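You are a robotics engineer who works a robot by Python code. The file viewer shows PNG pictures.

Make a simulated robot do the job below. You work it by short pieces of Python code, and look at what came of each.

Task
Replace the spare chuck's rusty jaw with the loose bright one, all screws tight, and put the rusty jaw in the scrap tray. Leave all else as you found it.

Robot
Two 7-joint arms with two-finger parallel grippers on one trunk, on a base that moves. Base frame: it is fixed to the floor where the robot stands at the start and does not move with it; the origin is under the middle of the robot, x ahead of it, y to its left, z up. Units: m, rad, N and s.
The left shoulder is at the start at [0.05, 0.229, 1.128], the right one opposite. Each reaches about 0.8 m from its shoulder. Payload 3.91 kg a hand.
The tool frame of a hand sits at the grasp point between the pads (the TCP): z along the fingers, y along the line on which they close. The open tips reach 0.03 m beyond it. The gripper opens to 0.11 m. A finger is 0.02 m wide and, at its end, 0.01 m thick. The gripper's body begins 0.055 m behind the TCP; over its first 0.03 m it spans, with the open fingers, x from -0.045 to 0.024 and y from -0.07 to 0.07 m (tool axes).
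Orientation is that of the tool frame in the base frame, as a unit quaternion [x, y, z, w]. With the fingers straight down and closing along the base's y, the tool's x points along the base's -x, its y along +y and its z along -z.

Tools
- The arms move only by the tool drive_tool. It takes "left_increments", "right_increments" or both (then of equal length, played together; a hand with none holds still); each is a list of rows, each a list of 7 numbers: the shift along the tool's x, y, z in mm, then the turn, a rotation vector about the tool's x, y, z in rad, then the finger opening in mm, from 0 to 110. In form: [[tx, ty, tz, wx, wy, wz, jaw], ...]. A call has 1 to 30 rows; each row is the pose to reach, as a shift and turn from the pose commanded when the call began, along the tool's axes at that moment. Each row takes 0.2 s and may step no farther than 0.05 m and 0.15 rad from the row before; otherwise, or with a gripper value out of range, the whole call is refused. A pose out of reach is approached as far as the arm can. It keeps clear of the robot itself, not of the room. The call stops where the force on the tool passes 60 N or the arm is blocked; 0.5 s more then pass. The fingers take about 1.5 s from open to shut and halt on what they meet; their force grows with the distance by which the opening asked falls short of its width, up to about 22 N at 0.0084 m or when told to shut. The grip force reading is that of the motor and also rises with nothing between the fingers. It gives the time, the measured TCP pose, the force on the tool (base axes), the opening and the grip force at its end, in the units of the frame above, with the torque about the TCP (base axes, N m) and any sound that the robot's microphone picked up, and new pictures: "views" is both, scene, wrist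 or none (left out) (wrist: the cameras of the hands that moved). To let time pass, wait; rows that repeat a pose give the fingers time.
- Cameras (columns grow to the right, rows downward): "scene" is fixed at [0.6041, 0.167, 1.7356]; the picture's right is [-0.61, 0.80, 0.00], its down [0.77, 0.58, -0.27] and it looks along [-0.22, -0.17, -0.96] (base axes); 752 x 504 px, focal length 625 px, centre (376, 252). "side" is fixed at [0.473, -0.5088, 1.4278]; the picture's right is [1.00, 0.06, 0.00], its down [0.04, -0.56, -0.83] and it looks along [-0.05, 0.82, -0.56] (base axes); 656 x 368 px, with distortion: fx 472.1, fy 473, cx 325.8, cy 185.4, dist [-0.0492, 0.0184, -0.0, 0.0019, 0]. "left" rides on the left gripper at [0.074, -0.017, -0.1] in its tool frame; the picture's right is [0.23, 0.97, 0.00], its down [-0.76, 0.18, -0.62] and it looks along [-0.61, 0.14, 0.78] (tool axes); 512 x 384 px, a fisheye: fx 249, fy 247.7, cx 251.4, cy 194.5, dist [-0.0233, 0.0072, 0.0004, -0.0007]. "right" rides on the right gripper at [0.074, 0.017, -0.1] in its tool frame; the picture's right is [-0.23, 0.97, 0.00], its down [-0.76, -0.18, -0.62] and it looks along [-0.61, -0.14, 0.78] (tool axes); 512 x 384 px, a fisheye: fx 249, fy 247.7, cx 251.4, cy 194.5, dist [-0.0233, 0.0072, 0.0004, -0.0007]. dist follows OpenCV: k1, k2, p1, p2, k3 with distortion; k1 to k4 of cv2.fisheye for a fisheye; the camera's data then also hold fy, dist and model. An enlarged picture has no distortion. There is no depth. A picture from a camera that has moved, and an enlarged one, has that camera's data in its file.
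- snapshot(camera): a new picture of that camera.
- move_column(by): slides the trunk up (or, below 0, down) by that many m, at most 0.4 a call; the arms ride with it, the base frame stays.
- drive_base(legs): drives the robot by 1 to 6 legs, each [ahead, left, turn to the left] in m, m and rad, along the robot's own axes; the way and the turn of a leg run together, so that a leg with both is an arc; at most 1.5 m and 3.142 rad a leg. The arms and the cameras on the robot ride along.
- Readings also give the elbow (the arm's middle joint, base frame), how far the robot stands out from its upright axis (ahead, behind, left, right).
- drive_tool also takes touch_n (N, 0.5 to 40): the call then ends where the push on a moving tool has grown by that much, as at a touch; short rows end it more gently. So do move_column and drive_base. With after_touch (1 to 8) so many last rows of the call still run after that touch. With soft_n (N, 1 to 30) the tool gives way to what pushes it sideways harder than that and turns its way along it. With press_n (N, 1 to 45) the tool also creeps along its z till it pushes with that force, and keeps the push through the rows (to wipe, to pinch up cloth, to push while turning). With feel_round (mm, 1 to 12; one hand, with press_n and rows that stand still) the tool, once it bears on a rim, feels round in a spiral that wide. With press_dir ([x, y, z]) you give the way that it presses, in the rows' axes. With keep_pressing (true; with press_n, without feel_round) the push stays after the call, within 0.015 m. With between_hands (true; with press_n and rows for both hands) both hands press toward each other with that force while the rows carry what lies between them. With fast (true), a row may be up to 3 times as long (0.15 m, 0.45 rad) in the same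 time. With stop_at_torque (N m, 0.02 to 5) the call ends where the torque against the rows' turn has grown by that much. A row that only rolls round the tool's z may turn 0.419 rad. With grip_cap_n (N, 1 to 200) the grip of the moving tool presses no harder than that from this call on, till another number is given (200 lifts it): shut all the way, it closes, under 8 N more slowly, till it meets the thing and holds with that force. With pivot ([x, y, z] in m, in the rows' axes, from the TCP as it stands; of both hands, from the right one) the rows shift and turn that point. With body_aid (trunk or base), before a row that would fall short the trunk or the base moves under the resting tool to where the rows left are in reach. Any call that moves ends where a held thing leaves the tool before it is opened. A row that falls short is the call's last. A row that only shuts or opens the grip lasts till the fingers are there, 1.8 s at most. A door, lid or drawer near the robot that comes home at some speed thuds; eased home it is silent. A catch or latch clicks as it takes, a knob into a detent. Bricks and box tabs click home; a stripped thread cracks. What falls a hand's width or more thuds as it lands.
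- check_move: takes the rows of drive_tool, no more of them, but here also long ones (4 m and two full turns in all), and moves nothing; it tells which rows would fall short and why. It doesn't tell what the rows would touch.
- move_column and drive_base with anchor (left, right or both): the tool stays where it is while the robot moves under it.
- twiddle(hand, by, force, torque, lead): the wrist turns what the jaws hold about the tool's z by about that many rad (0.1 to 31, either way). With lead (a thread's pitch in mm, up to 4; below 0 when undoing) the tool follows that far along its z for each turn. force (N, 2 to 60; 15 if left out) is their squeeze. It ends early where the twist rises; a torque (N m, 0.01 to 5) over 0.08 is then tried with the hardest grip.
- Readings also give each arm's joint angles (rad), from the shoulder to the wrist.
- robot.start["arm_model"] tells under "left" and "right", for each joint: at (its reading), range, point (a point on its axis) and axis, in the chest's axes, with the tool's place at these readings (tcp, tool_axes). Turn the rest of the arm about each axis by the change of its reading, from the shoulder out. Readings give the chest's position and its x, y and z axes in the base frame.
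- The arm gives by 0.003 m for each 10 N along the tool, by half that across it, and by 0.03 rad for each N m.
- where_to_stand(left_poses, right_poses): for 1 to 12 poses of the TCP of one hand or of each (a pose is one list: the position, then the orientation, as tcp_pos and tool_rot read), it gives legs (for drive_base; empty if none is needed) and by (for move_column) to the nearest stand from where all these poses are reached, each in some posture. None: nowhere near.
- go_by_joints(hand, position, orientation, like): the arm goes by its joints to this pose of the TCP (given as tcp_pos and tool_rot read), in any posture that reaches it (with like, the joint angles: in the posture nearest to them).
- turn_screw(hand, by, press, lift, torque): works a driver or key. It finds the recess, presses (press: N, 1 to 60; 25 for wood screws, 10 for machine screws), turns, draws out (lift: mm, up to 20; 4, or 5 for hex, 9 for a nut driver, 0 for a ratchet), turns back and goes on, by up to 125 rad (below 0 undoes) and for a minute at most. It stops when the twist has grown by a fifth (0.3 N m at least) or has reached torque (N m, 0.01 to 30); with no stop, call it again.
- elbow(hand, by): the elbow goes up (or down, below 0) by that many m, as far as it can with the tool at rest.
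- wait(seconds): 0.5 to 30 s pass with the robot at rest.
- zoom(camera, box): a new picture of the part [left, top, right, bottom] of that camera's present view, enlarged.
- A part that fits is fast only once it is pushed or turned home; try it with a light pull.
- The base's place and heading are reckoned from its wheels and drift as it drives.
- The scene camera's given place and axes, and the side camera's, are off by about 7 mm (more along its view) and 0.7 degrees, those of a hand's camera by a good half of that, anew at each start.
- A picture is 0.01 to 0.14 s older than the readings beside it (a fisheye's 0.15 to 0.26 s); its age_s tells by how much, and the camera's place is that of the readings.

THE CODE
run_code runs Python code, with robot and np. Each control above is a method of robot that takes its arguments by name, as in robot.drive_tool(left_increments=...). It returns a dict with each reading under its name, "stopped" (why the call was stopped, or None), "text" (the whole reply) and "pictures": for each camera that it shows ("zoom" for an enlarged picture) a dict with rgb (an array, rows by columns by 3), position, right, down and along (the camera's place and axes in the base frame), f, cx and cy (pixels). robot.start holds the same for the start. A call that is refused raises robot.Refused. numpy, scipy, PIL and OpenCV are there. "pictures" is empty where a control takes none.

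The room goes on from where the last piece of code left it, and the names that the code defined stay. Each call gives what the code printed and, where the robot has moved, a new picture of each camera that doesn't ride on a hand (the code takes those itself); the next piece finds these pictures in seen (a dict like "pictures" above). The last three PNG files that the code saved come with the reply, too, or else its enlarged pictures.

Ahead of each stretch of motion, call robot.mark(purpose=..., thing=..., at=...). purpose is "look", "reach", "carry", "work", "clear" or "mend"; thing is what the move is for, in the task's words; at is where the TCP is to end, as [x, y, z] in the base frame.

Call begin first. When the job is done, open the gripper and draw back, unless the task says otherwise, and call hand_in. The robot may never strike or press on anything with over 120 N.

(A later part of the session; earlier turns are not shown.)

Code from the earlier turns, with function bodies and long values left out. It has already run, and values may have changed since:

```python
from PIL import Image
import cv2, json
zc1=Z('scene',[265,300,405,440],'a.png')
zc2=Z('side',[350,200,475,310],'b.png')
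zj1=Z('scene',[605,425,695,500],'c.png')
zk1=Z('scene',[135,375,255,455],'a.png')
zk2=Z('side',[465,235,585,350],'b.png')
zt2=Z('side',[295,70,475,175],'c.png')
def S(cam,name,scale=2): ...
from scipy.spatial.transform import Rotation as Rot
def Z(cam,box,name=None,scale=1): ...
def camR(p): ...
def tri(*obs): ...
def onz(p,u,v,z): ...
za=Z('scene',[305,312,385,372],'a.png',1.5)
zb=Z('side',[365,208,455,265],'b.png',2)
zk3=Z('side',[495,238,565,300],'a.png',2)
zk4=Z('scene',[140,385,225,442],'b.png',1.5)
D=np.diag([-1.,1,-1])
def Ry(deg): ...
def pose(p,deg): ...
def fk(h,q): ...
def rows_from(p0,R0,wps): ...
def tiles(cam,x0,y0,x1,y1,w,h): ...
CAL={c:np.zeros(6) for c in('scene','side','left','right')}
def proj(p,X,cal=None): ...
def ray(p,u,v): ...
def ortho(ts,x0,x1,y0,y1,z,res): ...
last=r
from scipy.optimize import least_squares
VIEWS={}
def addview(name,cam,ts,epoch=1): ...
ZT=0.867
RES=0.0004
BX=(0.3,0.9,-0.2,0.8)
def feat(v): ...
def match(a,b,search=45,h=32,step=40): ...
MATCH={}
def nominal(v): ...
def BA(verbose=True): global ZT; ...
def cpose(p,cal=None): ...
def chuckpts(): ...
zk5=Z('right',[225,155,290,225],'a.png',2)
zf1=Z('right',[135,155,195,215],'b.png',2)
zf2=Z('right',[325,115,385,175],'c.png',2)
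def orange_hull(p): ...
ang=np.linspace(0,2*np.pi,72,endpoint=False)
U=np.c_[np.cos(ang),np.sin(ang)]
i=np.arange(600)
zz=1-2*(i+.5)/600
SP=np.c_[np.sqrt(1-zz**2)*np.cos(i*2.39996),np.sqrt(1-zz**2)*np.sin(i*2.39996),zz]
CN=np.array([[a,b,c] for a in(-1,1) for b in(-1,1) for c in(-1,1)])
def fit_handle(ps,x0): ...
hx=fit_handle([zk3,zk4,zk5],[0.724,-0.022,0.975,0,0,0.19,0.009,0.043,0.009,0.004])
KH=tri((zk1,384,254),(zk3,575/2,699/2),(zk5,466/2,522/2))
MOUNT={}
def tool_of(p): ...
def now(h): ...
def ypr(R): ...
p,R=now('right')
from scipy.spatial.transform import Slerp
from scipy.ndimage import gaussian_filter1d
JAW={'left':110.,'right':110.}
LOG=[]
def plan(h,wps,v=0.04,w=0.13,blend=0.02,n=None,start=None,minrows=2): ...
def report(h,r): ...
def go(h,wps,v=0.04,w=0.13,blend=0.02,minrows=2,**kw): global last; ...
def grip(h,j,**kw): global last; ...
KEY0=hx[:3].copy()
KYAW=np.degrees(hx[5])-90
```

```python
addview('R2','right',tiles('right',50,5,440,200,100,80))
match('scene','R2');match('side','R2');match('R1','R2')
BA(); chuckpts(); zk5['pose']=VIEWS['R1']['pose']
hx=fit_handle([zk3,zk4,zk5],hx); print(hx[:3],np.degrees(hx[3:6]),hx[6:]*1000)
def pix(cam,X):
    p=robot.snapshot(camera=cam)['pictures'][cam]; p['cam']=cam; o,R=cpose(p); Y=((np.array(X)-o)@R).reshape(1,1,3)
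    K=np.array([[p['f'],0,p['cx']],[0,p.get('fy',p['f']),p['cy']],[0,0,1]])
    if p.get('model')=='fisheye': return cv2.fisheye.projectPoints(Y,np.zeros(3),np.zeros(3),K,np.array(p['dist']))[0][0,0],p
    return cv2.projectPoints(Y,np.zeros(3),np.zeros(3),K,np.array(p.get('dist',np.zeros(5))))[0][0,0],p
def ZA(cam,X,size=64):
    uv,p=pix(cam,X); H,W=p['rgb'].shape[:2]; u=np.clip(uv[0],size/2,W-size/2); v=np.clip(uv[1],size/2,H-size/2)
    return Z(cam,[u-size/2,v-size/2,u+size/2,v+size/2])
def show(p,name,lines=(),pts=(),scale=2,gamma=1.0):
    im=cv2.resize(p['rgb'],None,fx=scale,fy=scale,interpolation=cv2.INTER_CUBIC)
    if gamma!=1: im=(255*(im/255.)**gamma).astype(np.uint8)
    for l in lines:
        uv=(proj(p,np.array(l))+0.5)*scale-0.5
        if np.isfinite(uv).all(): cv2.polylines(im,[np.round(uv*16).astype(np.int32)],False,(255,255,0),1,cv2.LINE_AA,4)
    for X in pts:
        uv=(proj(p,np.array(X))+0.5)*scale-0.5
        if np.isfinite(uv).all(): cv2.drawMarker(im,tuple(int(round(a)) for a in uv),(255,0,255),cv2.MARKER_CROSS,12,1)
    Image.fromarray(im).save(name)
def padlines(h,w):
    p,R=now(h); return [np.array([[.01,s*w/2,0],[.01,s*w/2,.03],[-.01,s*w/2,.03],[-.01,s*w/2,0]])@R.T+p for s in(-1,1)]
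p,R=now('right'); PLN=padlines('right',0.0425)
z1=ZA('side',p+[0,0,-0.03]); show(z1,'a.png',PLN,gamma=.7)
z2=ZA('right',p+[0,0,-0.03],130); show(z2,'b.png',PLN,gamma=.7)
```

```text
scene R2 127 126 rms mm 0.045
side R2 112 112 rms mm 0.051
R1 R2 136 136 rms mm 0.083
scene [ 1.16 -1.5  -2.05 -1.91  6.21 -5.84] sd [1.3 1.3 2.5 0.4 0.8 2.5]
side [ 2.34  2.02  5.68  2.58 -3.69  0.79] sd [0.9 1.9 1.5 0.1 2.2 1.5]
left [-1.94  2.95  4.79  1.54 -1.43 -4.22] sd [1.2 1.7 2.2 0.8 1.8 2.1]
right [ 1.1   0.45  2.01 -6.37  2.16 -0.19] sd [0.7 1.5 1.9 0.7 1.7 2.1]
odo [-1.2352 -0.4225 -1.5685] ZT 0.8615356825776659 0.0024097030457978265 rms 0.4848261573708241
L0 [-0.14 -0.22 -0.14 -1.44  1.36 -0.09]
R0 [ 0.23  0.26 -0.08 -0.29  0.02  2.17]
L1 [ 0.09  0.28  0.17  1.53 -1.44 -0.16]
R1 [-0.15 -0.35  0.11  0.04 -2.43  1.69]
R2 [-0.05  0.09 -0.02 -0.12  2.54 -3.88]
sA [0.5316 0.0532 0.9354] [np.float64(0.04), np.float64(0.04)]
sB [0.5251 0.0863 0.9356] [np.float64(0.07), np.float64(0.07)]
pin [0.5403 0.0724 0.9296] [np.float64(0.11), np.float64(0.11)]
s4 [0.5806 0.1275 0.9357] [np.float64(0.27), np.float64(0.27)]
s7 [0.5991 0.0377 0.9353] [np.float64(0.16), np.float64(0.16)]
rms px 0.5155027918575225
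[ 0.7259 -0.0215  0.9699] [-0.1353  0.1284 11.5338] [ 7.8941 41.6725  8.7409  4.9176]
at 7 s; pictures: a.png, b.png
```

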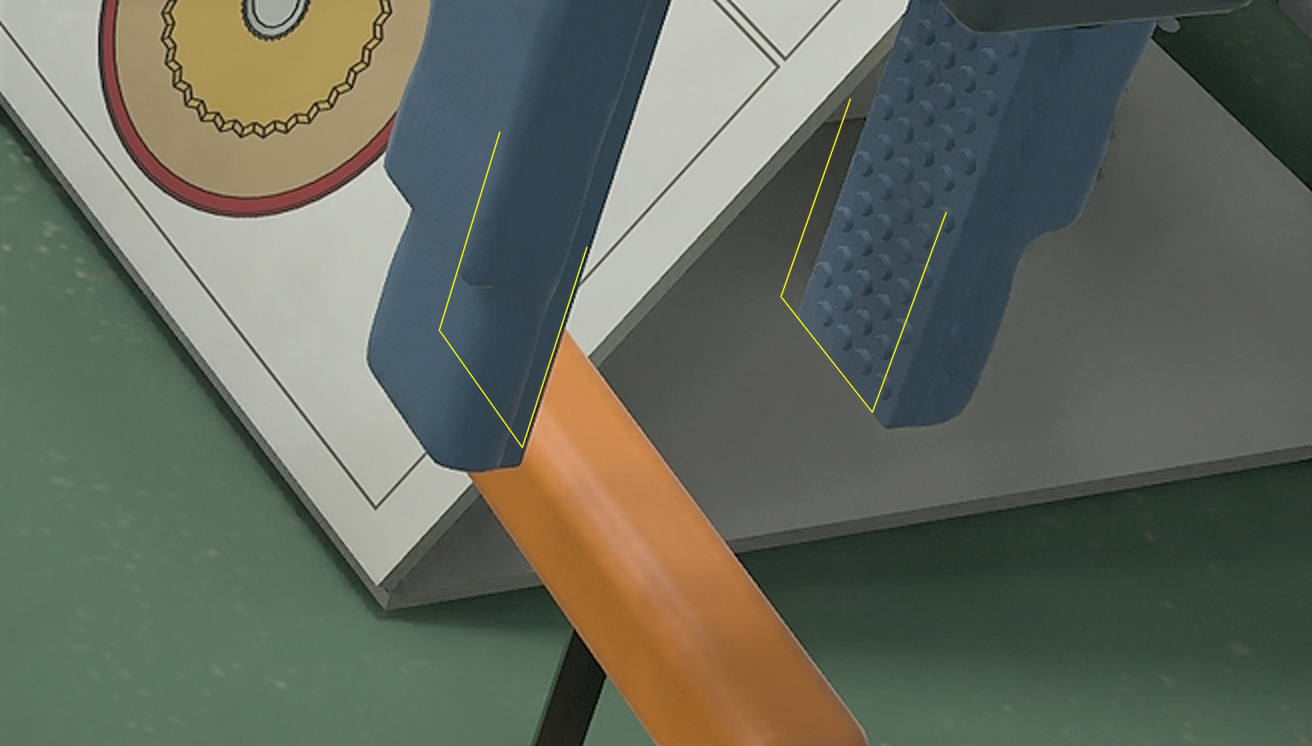

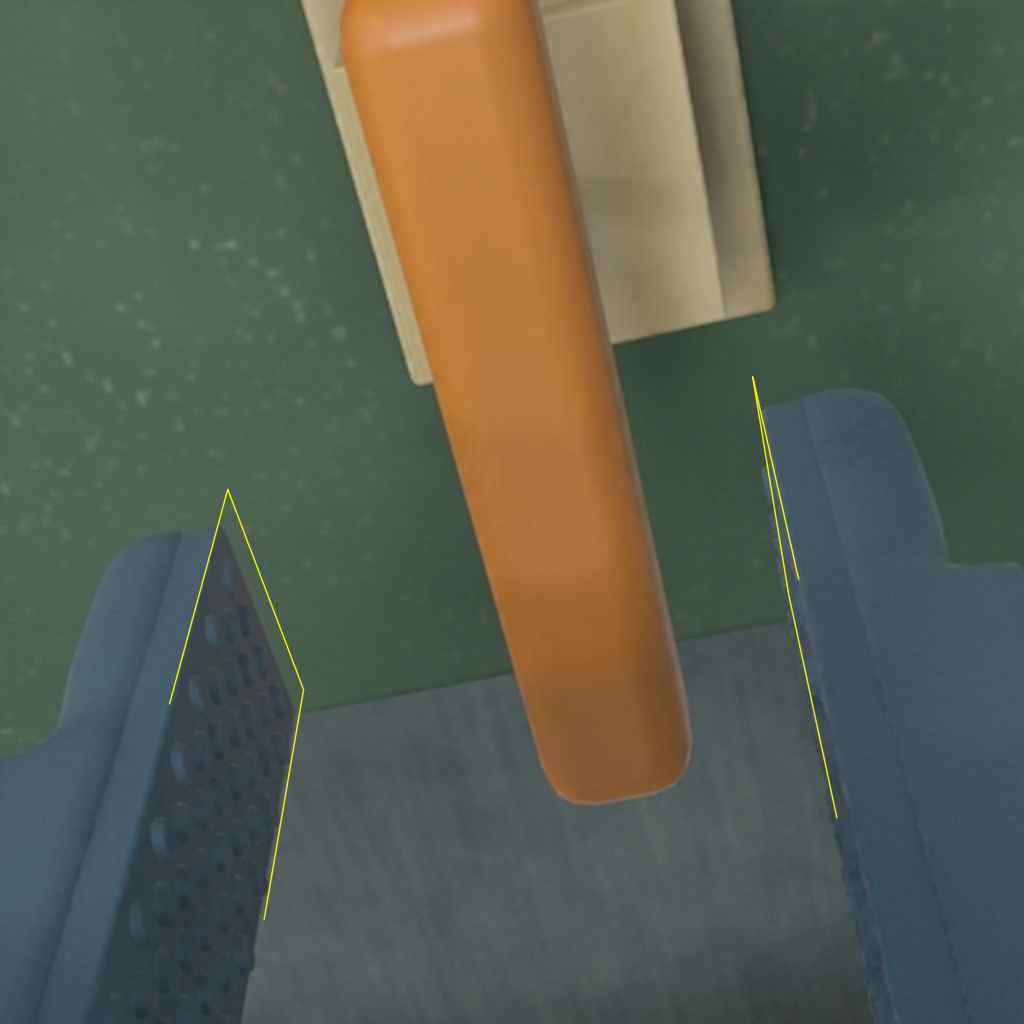

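```python
pL,RL=now('left'); PL=padlines('left',0.110)
zg1=ZA('left',pL+RL@[0,-0.055,0.027],60); show(zg1,'a.png',gamma=.7)
zg2=ZA('left',pL+RL@[0,0.055,0.027],60); show(zg2,'b.png',gamma=.7)
for z,y in((zg1,-0.055),(zg2,0.055)): print([2*proj(z,pL+RL@[x,y,0.03]) for x in(0.01,-0.01)])
z3=ZA('scene',p+R@[0,-0.02,0.03],70); show(z3,'c.png',PLN,gamma=.7,scale=1.5)
```

```text
[array([578.9893, 281.8511]), array([577.7913, 732.4848])]
[array([563.7581, 288.562 ]), array([350.7314, 674.3747])]
at 7 s; pictures: a.png, b.png, c.png
```

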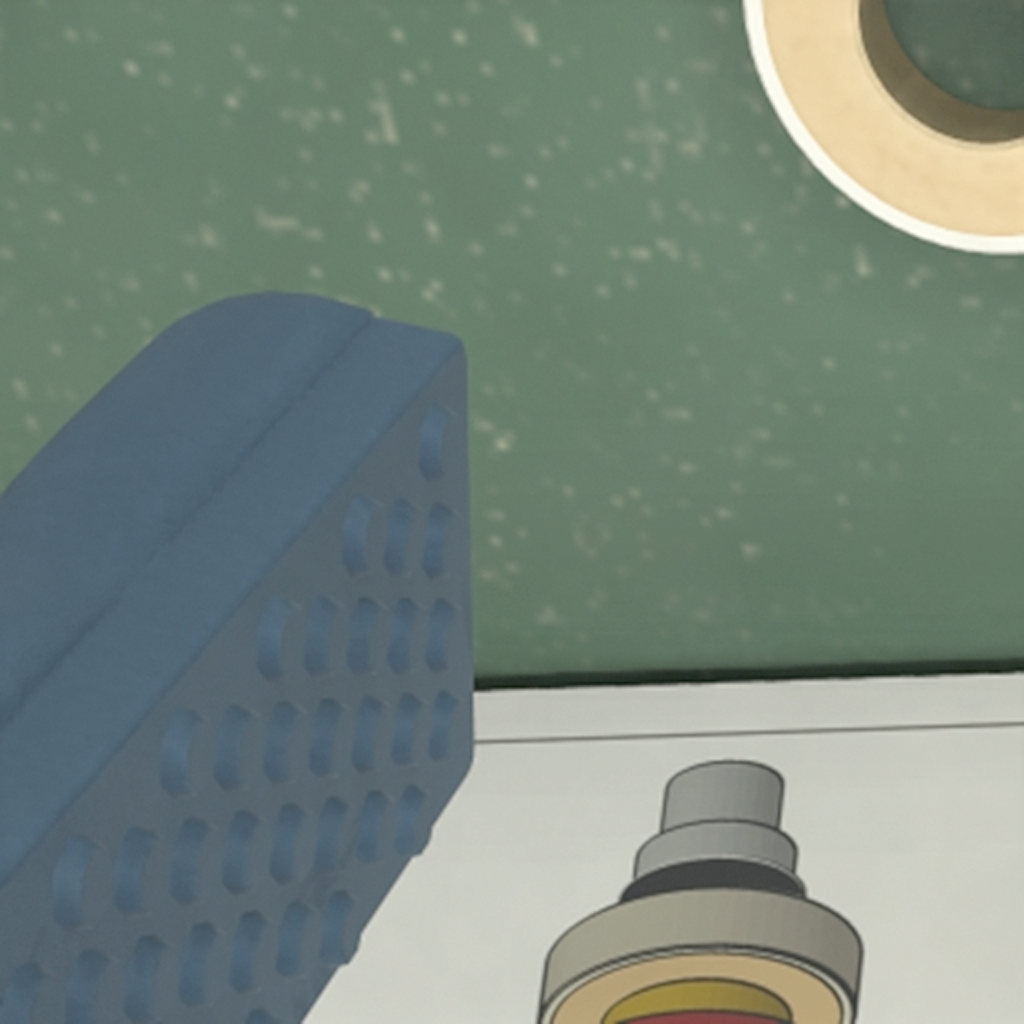

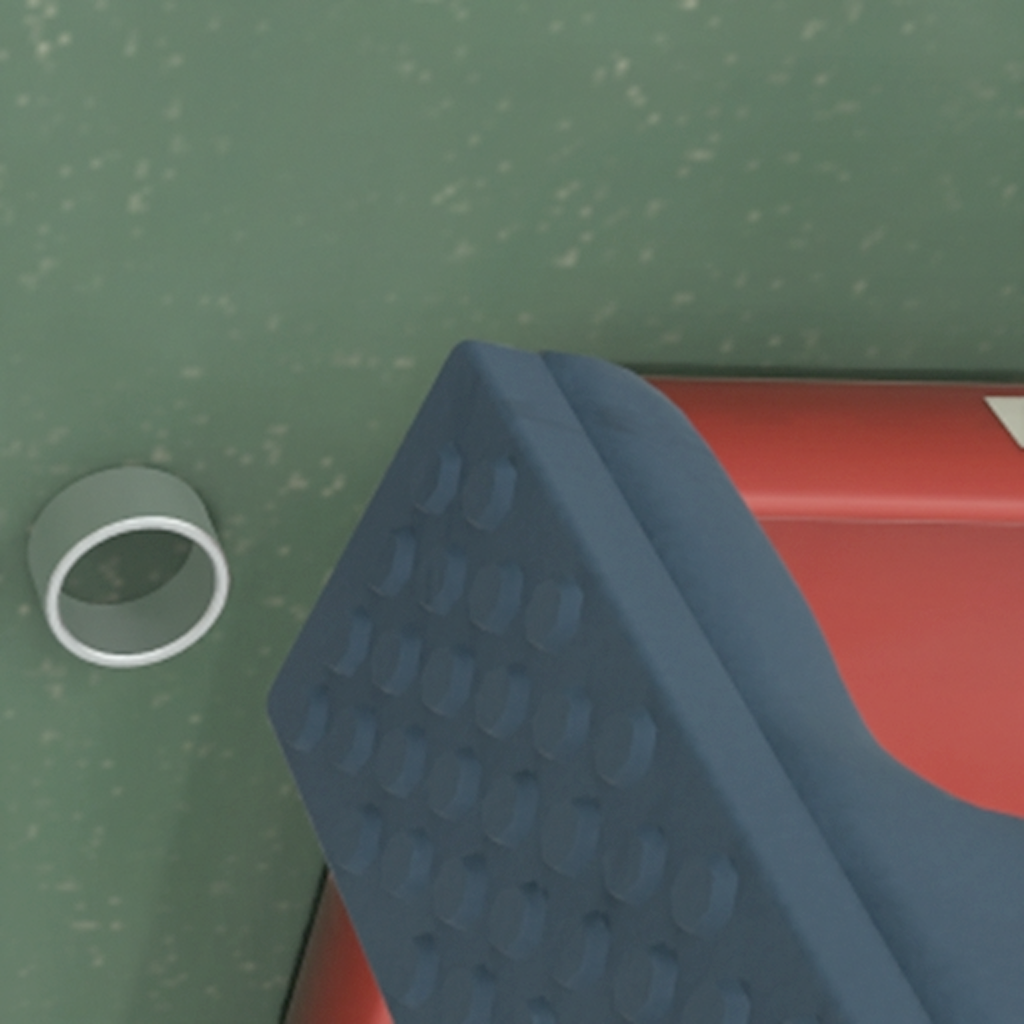

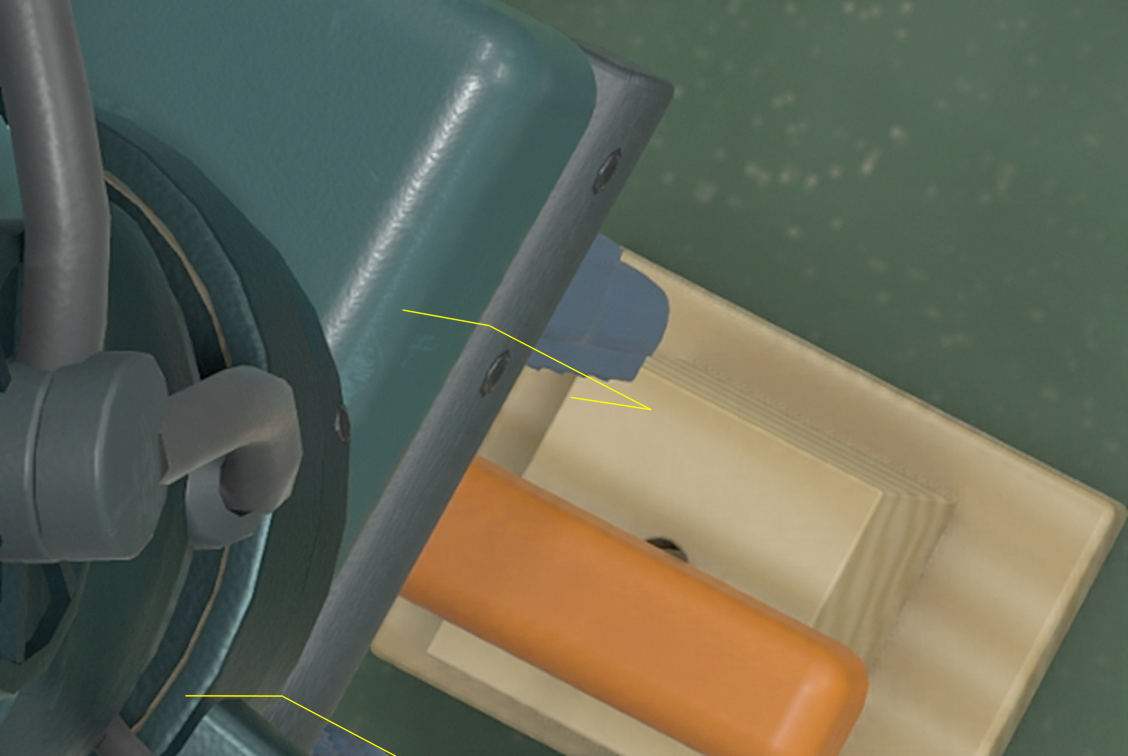

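```python
# finger observations: (picture, hand, view of that hand at the time, sx, sy, width id, u, v)
FO=[(zf1,'right','R1',1,-1,.110,470/2,212/2),(zf1,'right','R1',-1,-1,.110,675/2,574/2),(zf2,'right','R1',1,1,.110,211/2,328/2),(zf2,'right','R1',-1,1,.110,212/2,722/2),
(z2,'right','R2',1,-1,None,221/2,526/2),(z2,'right','R2',-1,-1,None,296/2,714/2),(z2,'right','R2',1,1,None,762/2,409/2),
(z1,'right','R2',1,1,None,797/2,317/2),(z1,'right','R2',-1,1,None,884/2,430/2),(z1,'right','R2',-1,-1,None,521/2,467/2),(z3,'right','R2',1,-1,None,635/1.5,381/1.5),
(zg1,'left','L1',1,-1,.110,467/2,336/2),(zg1,'left','L1',-1,-1,.110,474/2,766/2),(zg2,'left','L1',1,1,.110,462/2,336/2),(zg2,'left','L1',-1,1,.110,263/2,704/2)]
def BA(verbose=True):
    global ZT,PAD
    names=list(VIEWS); hv=[n for n in names if VIEWS[n]['cam'] in('left','right')]; cams=['scene','side','left','right']
    NOM={n:nominal(VIEWS[n]) for n in names}
    M={k:(a[::max(1,len(a)//50)],b[::max(1,len(a)//50)]) for k,(a,b) in MATCH.items()}
    def poses(x):
        out={}
        for n in names:
            v=VIEWS[n]; c=x[6*cams.index(v['cam']):][:6].copy(); o,R=NOM[n]
            if n in hv: c=c+x[32+6*hv.index(n):][:6]
            o=o+R@c[:3]; R=R@Rot.from_rotvec(c[3:]).as_matrix()
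            if v['epoch']==0 or n in('scene','side'):
                E=Rot.from_rotvec([0,0,x[26]]).as_matrix(); o=E@o+[x[24],x[25],0]; R=E@R
            out[n]=(o,R)
        return out
    def fres(x,P):
        r=[]
        for pic,h,vn,sx,sy,w,u,v in FO:
            c=x[6*cams.index(h):][:6]; t,Mm=MOUNT[h]; t=t+Mm@c[:3]; Mm=Mm@Rot.from_rotvec(c[3:]).as_matrix()
            o,R=P[vn]; Rt=R@Mm.T; pt=o-Rt@t
            X=pt+Rt@[sx*(0.01+x[28]),sy*((w or 0.043+x[31])/2+x[29]),0.03+x[30]]
            o,R=P[vn if pic['cam']==h else pic['cam']]; Y=(X-o)@R
            r+=[Y[0]-Y[2]*(u+.25-pic['cx'])/pic['f'],Y[1]-Y[2]*(v+.25-pic['cy'])/pic['f']]
        return np.array(r)
    def res(x):
        P=poses(x); z=0.867+x[27]; r=[]
        for (a,b),(da,db) in M.items():
            X=[]
            for n,d in((a,da),(b,db)):
                o,R=P[n]; w=d@R.T; X.append((o+w*((z-o[2])/w[:,2])[:,None])[:,:2])
            r.append(((X[0]-X[1])/0.00012).ravel())
        s=np.array([.005,.005,.009,.009,.009,.009])
        r+=[fres(x,P)/0.0002,x[0:6]/s,x[6:12]/s,x[12:18]/(s*.55),x[18:24]/(s*.55),x[24:27]/[.005,.005,.01],x[28:32]/[.001,.001,.0005,.0007],x[32:]/np.tile([.001]*3+[.003]*3,len(hv))]
        return np.concatenate(r)
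    sol=least_squares(res,np.zeros(32+6*len(hv)),x_scale=1e-3); x=sol.x
    sd=np.sqrt(np.diag(np.linalg.inv(sol.jac.T@sol.jac)))
    ZT=0.867+x[27]; P=poses(x); PAD=x[28:32]
    for n in names:
        VIEWS[n]['pose']=P[n]
        for t in VIEWS[n]['ts']: t['pose']=P[n]
    for i,c in enumerate(cams):
        if i<2:
            o,R=NOM[c]; CAL[c]=np.r_[R.T@(P[c][0]-o),Rot.from_matrix(R.T@P[c][1]).as_rotvec()]
        else: CAL[c]=x[6*i:6*i+6].copy()
        if verbose: print(c,1000*x[6*i:6*i+6].round(5),'sd',(1000*sd[6*i:6*i+6]).round(1))
    print('odo',1000*x[24:27],'ZT',ZT,sd[27],'rms',np.sqrt(np.mean(sol.fun**2)),'pad',PAD*1000)
    if verbose:
        print('finger res',(fres(x,P)*1000).round(1))
        for i,n in enumerate(hv):
            pt,Rt=true_tool(VIEWS[n]['ts'][0]); pn,Rn=tool_of(VIEWS[n]['ts'][0])
            print(n,(1000*x[32+6*i:][:6]).round(2),'true-nominal tcp',((pt-pn)*1000).round(1),(ypr(Rt)-ypr(Rn)).round(2))
def true_tool(p):
    h=p['cam']; c=CAL[h]; t,Mm=MOUNT[h]; t=t+Mm@c[:3]; Mm=Mm@Rot.from_rotvec(c[3:]).as_matrix(); o,R=cpose(p); Rt=R@Mm.T; return o-Rt@t,Rt
BA(); chuckpts(); zk5['pose']=VIEWS['R1']['pose']
hx=fit_handle([zk3,zk4,zk5],hx); print(hx[:3],np.degrees(hx[3:6]),hx[6:]*1000)
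```

```text
scene [ 3.78 -2.11 -5.43 -1.95  6.51 -5.45] sd [0.9 0.8 1.5 0.4 0.6 1.8]
side [-0.01  0.93  4.1   2.65 -3.34  1.03] sd [1.3 0.7 1.5 0.1 1.6 1.1]
left [ 2.13  1.54  3.32  1.74 -0.66 -2.92] sd [0.3 0.4 0.6 1.9 1.9 1.4]
right [ 1.22 -1.23 -0.95 -5.49  1.99  0.29] sd [0.2 0.4 0.5 1.5 1.5 1.3]
odo [-1.1797 -1.1267 -0.2039] ZT 0.8606233299820123 0.000839228121402842 rms 0.47843380591784207 pad [-0.2553  0.719  -0.004   0.2053]
finger res [ 0.1  0.1 -0.2  0.   0.   0.1 -0.   0.  -0.  -0.3 -0.2 -0.2 -0.2 -0.  -0.1 -0.   0.3 -0.1 -0.   0.1 -0.3  0.1  0.  -0.1  0.1 -0.  -0.   0.   0.   0.1]
L0 [-0.75  0.02 -0.28 -1.57  0.41 -1.02] true-nominal tcp [-1.  -1.9  0.3] [ 0.   -0.09  0.05]
R0 [ 0.62 -0.04 -0.05 -1.12 -0.07  2.03] true-nominal tcp [-1.  -0.6  0.1] [ 0.05 -0.08 -0.11]
L1 [ 0.09  1.1  -0.03  1.46 -1.7  -2.21] true-nominal tcp [0.7 0.  0.6] [-0.17  0.05  0.04]
R1 [ 0.88  0.04  0.22 -0.81 -1.63  0.55] true-nominal tcp [ 0.4  0.6 -0.1] [-0.06 -0.03 -0.08]
R2 [-1.08  0.33  1.33 -1.11  3.31 -5.09] true-nominal tcp [-0.7 -1.2 -0.8] [-0.05 -0.05  0.35]
sA [0.5298 0.0551 0.9348] [np.float64(0.04), np.float64(0.04)]
sB [0.5232 0.0884 0.935 ] [np.float64(0.08), np.float64(0.08)]
pin [0.5385 0.0744 0.929 ] [np.float64(0.1), np.float64(0.1)]
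s4 [0.579  0.1298 0.9352] [np.float64(0.28), np.float64(0.28)]
s7 [0.5977 0.0396 0.9348] [np.float64(0.17), np.float64(0.17)]
rms px 0.5236878664466951
[ 0.7251 -0.0198  0.9695] [-0.1344  0.1367 11.5842] [ 7.9314 41.8737  8.783   4.9375]
at 7 s; pictures: none, as the robot has not moved
```

```python
for v in VIEWS.values(): feat(v)
Wt={'scene':1,'side':0.5,'L0':1,'L1':1,'R0':0.5,'R1':0.7,'R2':1}
num=sum(VIEWS[n]['g']*w for n,w in Wt.items()); den=sum(VIEWS[n]['m']*w for n,w in Wt.items())
REF=dict(g=(num/np.maximum(den,1e-3)).astype(np.float32),m=(den>0).astype(np.uint8))
OFF={h:(np.zeros(3),np.eye(3)) for h in('left','right')}
def nom_now(h):
    p=robot.snapshot(camera=h)['pictures'][h]; p['cam']=h; return tool_of(p)
def now(h):
    p,R=nom_now(h); return p+OFF[h][0],OFF[h][1]@R
CUR={}
def locate(h,boxes=None):
    ts=[Z(h,b) for b in boxes] if boxes else tiles(h,70,5,440,215,110,110)
    v=dict(ts=ts); feat(v); hh=28; search=18; s=hh+search; P=[];Q=[]; H,W=REF['g'].shape
    for i in range(s,H-s,30):
        for j in range(s,W-s,30):
            if not v['m'][i,j] or REF['m'][i-hh:i+hh,j-hh:j+hh].mean()<0.9 or v['m'][i-hh:i+hh,j-hh:j+hh].mean()<0.8: continue
            c=cv2.matchTemplate(v['g'][i-s:i+s,j-s:j+s],REF['g'][i-hh:i+hh,j-hh:j+hh],cv2.TM_CCOEFF_NORMED); y,x=np.unravel_index(c.argmax(),c.shape)
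            if c[y,x]<0.6 or min(x,y)==0 or max(x,y)==2*search: continue
            dy=0.5*(c[y-1,x]-c[y+1,x])/(c[y-1,x]-2*c[y,x]+c[y+1,x]-1e-9); dx=0.5*(c[y,x-1]-c[y,x+1])/(c[y,x-1]-2*c[y,x]+c[y,x+1]-1e-9)
            P.append([i-0.5,j-0.5]);Q.append([i-0.5+y+dy-search,j-0.5+x+dx-search])
    P=np.array(P);Q=np.array(Q); Hm,k=cv2.findHomography(P,Q,cv2.RANSAC,1.0); k=k.ravel()>0
    W3=lambda P:np.c_[BX[0]+P[:,0]*RES,BX[2]+P[:,1]*RES,np.full(len(P),ZT)]
    X=W3(P[k]); d=(W3(Q[k])-v['o'])@v['R']; d/=np.linalg.norm(d,axis=1)[:,None]
    def res(x):
        e=(X-v['o']-x[:3])@(v['R']@Rot.from_rotvec(x[3:]).as_matrix()); e/=np.linalg.norm(e,axis=1)[:,None]
        return np.r_[((e-d)/0.0003).ravel(),x/[.002,.002,.002,.006,.006,.006]]
    so=least_squares(res,np.zeros(6),x_scale=1e-3); x=so.x
    ps=(v['o']+x[:3],v['R']@Rot.from_rotvec(x[3:]).as_matrix()); ts[0]['pose']=ps; CUR[h]=(np.array(ts[0]['position']),np.array(ts[0]['along']),ps)
    pt,Rt=true_tool(ts[0]); pn,Rn=tool_of(ts[0]); OFF[h]=(pt-pn,Rt@Rn.T)
    print('locate',h,'n',k.sum(),'rms',so.fun.std().round(2),'true',pt,ypr(Rt).round(2),'true-nom',((pt-pn)*1000).round(1),(ypr(Rt)-ypr(Rn)).round(2))
    return pt,Rt
def cpose(p,cal=None):
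    if 'pose' in p: return p['pose']
    c=CUR.get(p['cam'])
    if c is not None and np.allclose(c[0],p['position'],atol=1e-6) and np.allclose(c[1],p['along'],atol=1e-6): p['pose']=c[2]; return c[2]
    c=CAL[p['cam']]; R=camR(p)
    return np.array(p['position'])+R@c[:3], R@Rot.from_rotvec(c[3:]).as_matrix()
locate('right')
KEY0=hx[:3].copy(); KYAW=np.degrees(hx[5])-90
go('right',[(KEY0,Ry(KYAW),26)],v=0.03)
locate('right')
```

```text
locate right n 322 rms 0.59 true [ 0.723  -0.0206  1.0253] [ -0.12   0.01 -78.21] true-nom [-0.8 -1.1 -0.7] [-0.04 -0.08  0.33]
right t 8.3 stop None | pos [ 0.7254 -0.0211  0.9706] rpy [ -0.07  -0.47 -78.31] F [-0.1, 0.0, -0.2] T [0.02, -0.01, 0.02] w 0.0254 gf 0.1 q [1.592, 0.407, -1.785, 1.082, -1.461, 1.4, -1.101]
    ["right joints allow a turn about the tool's z of: [4.189, -1.745]"]
locate right n 292 rms 0.63 true [ 0.7257 -0.0206  0.9711] [ -0.    -0.37 -78.81] true-nom [-0.5 -0.6 -0.2] [ 0.03  0.01 -0.16]
at 8 s; pictures: scene, side, 166_zoom.png, 167_zoom.png, 168_zoom.png
```

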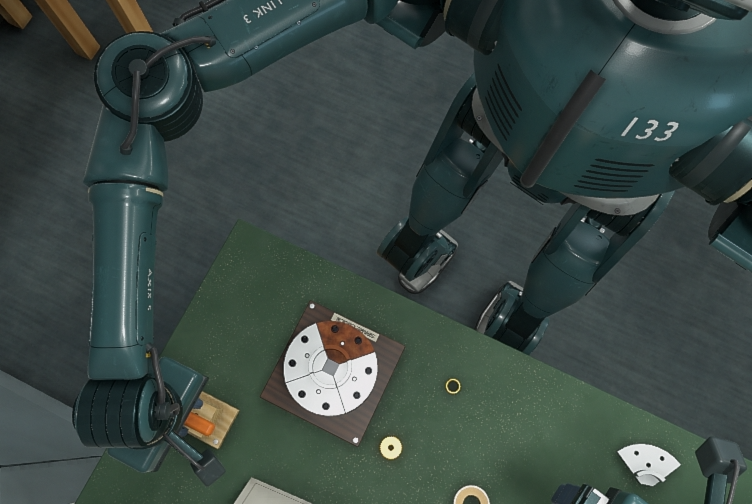

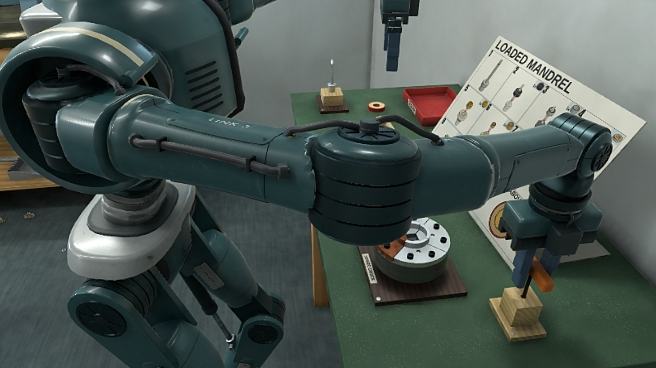

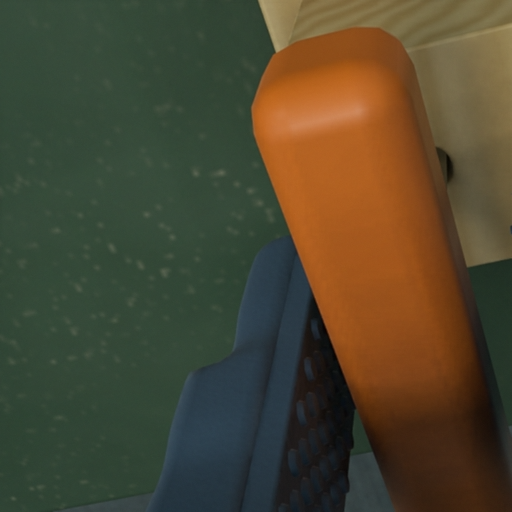

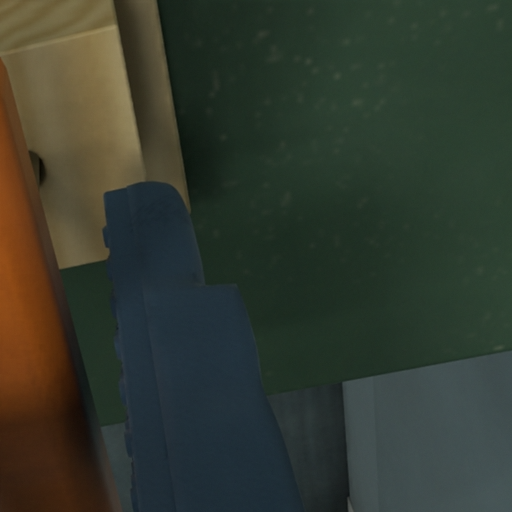

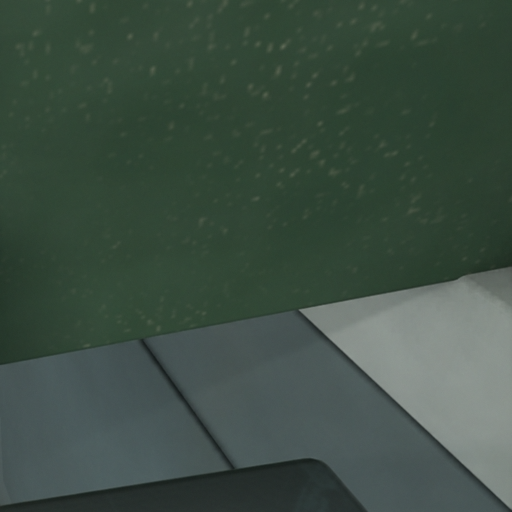

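```python
grip('right',0)
KEYGRIP=locate('right')
robot.mark(purpose='carry',thing='T-handle hex key',at=[0.530,0.055,1.04])
p,R=go('right',[(KEYGRIP[0]+[0,0,0.092],KEYGRIP[1],0)],v=0.025)
p,R=locate('right')
ax=[np.array([p+R@[0,0,0.03],p+R@[0,0,0.11]])]
t1=ZA('side',p+R@[0,0,0.08],60); show(t1,'a.png',gamma=.7)
t2=ZA('left',p+R@[0,0,0.08],40); show(t2,'b.png',gamma=.7)
t3=ZA('right',p+R@[0,0,0.09],60); show(t3,'c.png',gamma=.7)
```

```text
right t 9.1 stop None | pos [ 0.7257 -0.0206  0.971 ] rpy [  0.01  -0.37 -78.8 ] F [0.0, 0.0, 0.9] T [0.01, 0.01, 0.02] w 0.0154 gf 22.3 q [1.592, 0.407, -1.785, 1.082, -1.461, 1.4, -1.101]
    ["right joints allow a turn about the tool's z of: [4.189, -1.745]"]
locate right n 304 rms 0.68 true [ 0.7258 -0.0205  0.971 ] [  0.01  -0.4  -78.79] true-nom [-0.5 -0.5 -0.2] [ 0.03 -0.01 -0.16]
right t 11.0 stop None | pos [ 0.7256 -0.0211  1.0625] rpy [  0.02  -0.32 -78.83] F [-0.5, 0.4, -0.4] T [0.03, 0.01, 0.0] w 0.0154 gf 21.9 q [1.733, 0.417, -1.726, 1.091, -1.403, 1.562, -1.107]
    ["right joints allow a turn about the tool's z of: [4.189, -1.745]"]
locate right n 317 rms 0.48 true [ 0.7251 -0.0216  1.0629] [  0.01  -0.41 -78.78] true-nom [-1.  -1.1  0.2] [ 0.03 -0.11 -0.11]
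at 11 s; pictures: scene, side, a.png, b.png, c.png
```

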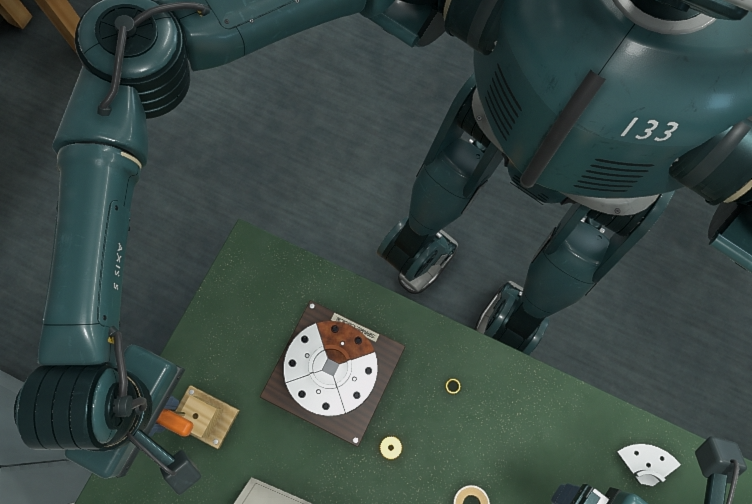

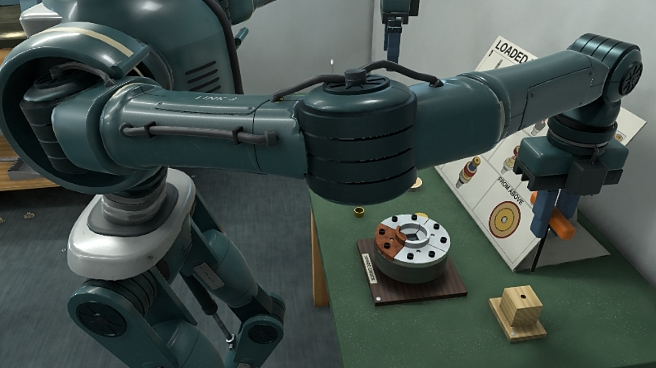

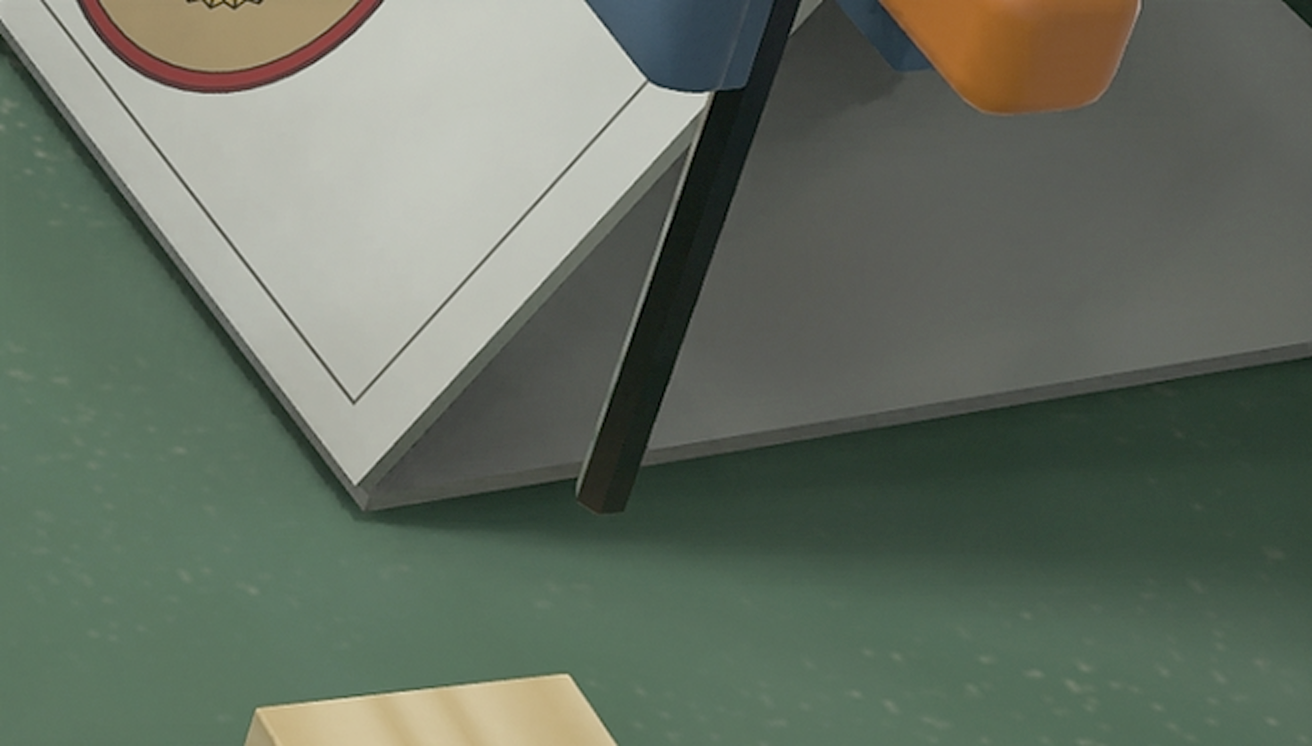

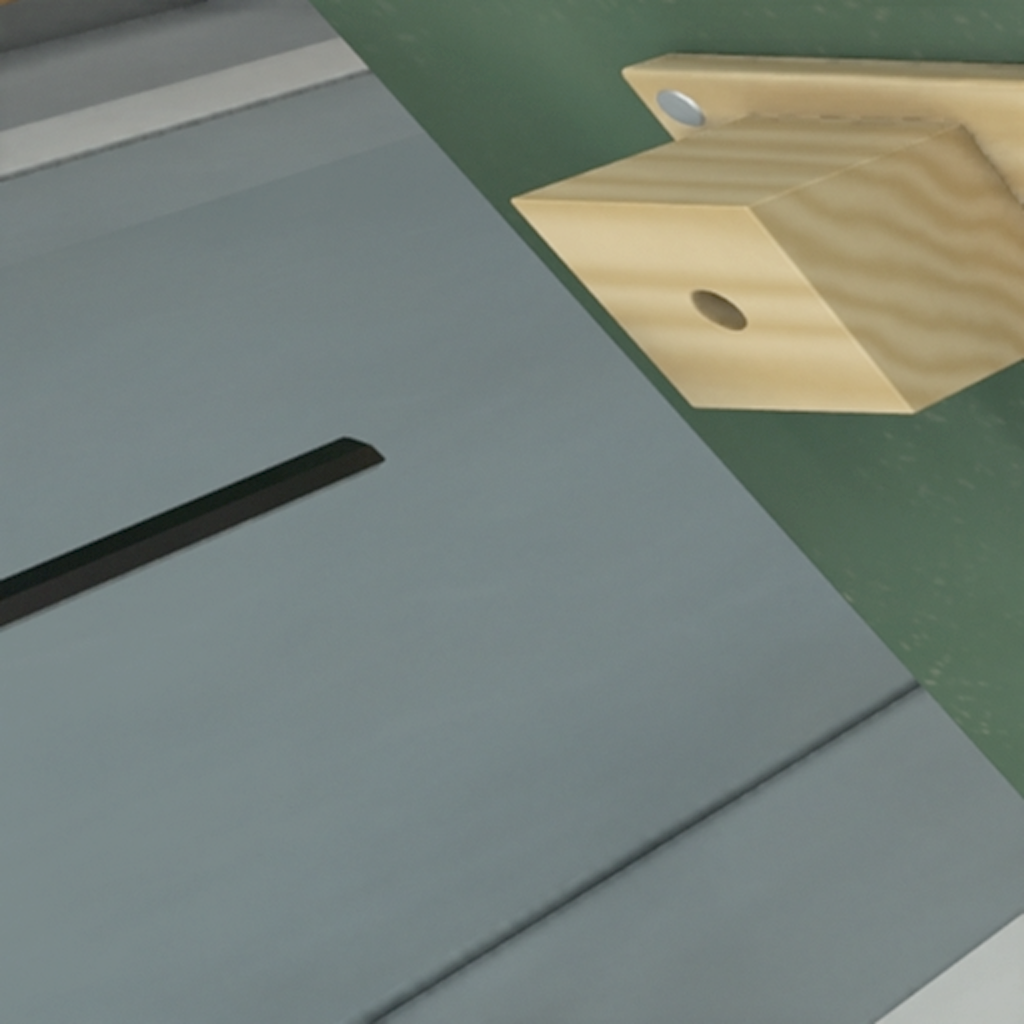

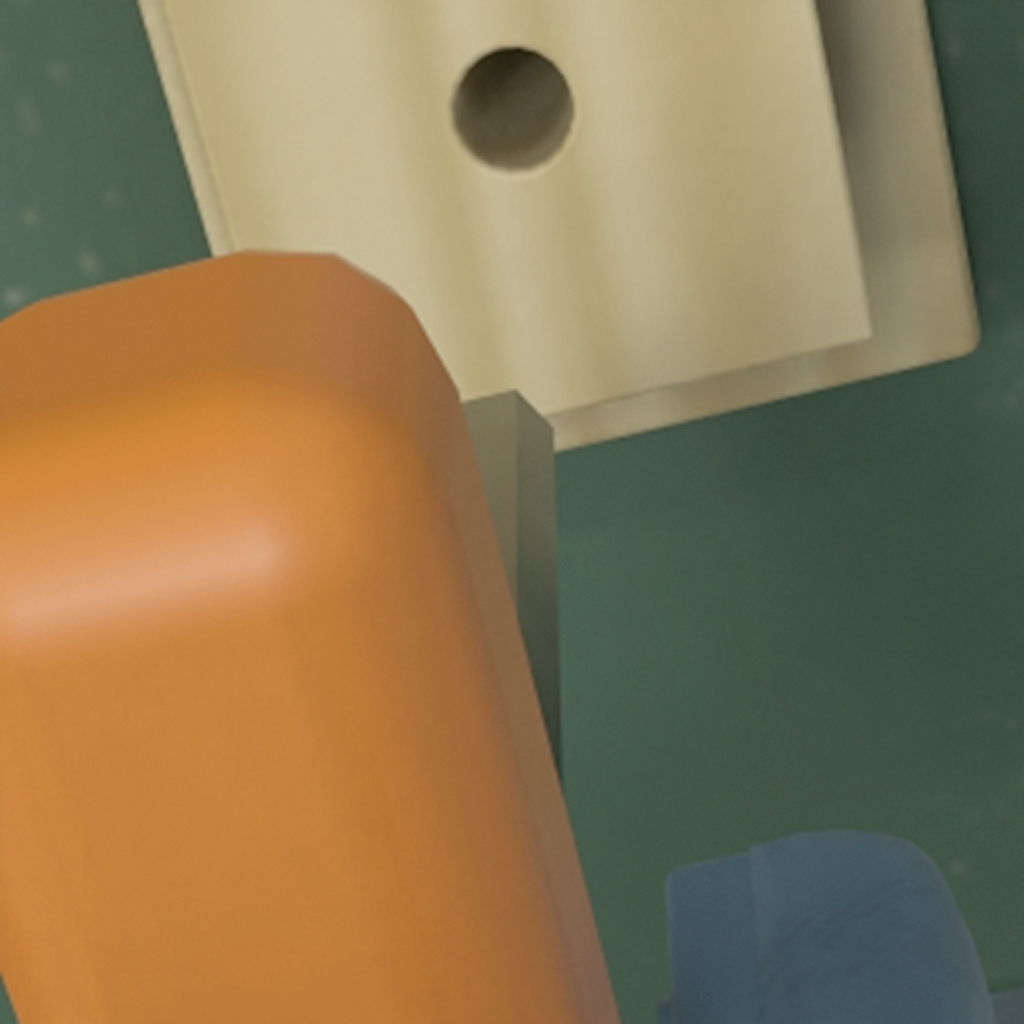

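```python
locate('left')
def hexv(k,rr=0.00288): a=np.radians(30+60*k); return np.array([rr*np.cos(a),rr*np.sin(a),0])
obs=[(t1,4,576,496),(t1,3,597,514),(t1,2,625,511),(t3,0,516,390),(t3,1,553,428),(t2,4,345,436),(t2,5,366,442),(t2,0,385,460)]
def res(x): return np.concatenate([proj(pc,p+R@(x[:3]+hexv(k,x[3])))-np.array([u,v])/2+0.25 for pc,k,u,v in obs])
s=least_squares(res,[0,0,0.1,0.0028],x_scale=1e-3); print(s.x*1000,s.fun.round(1)); TIP=s.x[:3]
t4=ZA('side',[0.725,-0.02,0.911],50); t5=ZA('scene',[0.725,-0.02,0.911],70)
print('hole',tri((t2,719/2,310/2),(t3,513/2,108/2)))
KHOLE=tri((t2,719/2,310/2),(t3,513/2,108/2))[0]
hh=ZA('right',p+R@[0.02,0,0],150)
SA=tri((za,435/1.5,208.5/1.5),(zb,354/2,471/2)); SB=tri((za,731.5/1.5,353/1.5),(zb,286.5/2,290/2)); PIN=tri((za,532.5/1.5,394/1.5),(zb,413.5/2,407/2)); print(SA,SB,PIN)
SA,SB,PIN=SA[0],SB[0],PIN[0]
def circ(c,r,R=np.eye(3)): a=np.linspace(0,2*np.pi,49); return np.array(c)+np.c_[r*np.cos(a),r*np.sin(a),0*a]@R.T
LN=[circ(SA,.005),circ(SB,.005),circ(SA-[0,0,.006],.005),circ(SB-[0,0,.006],.005),circ(PIN,.0033)]
show(za,'a.png',LN,gamma=.7); show(zb,'b.png',LN,gamma=.7)
t6=ZA('left',PIN,45); show(t6,'c.png',LN,gamma=.7)
print('handle in tool',KEYGRIP[1].T@(KEY0-KEYGRIP[0])*1000)
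```

```text
locate left n 775 rms 0.31 true [0.5392 0.4094 1.1363] [-0.02 -0.07  0.13] true-nom [ 0.4 -1.   1.1] [0.11 0.07 0.01]
[ 1.3981 -0.4696 99.8553  2.9406] [-0.6  1.   0.7 -0.7 -0.8 -0.4 -0.3 -0.1  0.   0.8 -0.7 -0.2  1.5  1.2  0.4  0.5]
hole (array([ 0.7252, -0.0197,  0.9104]), [np.float64(0.03), np.float64(0.03)])
(array([0.53  , 0.0552, 0.9352]), [np.float64(0.01), np.float64(0.01)]) (array([0.5231, 0.0885, 0.9353]), [np.float64(0.02), np.float64(0.02)]) (array([0.5384, 0.0743, 0.9293]), [np.float64(0.05), np.float64(0.05)])
handle in tool [ 0.8246 -0.4879  1.5102]
at 11 s; pictures: a.png, b.png, c.png
```

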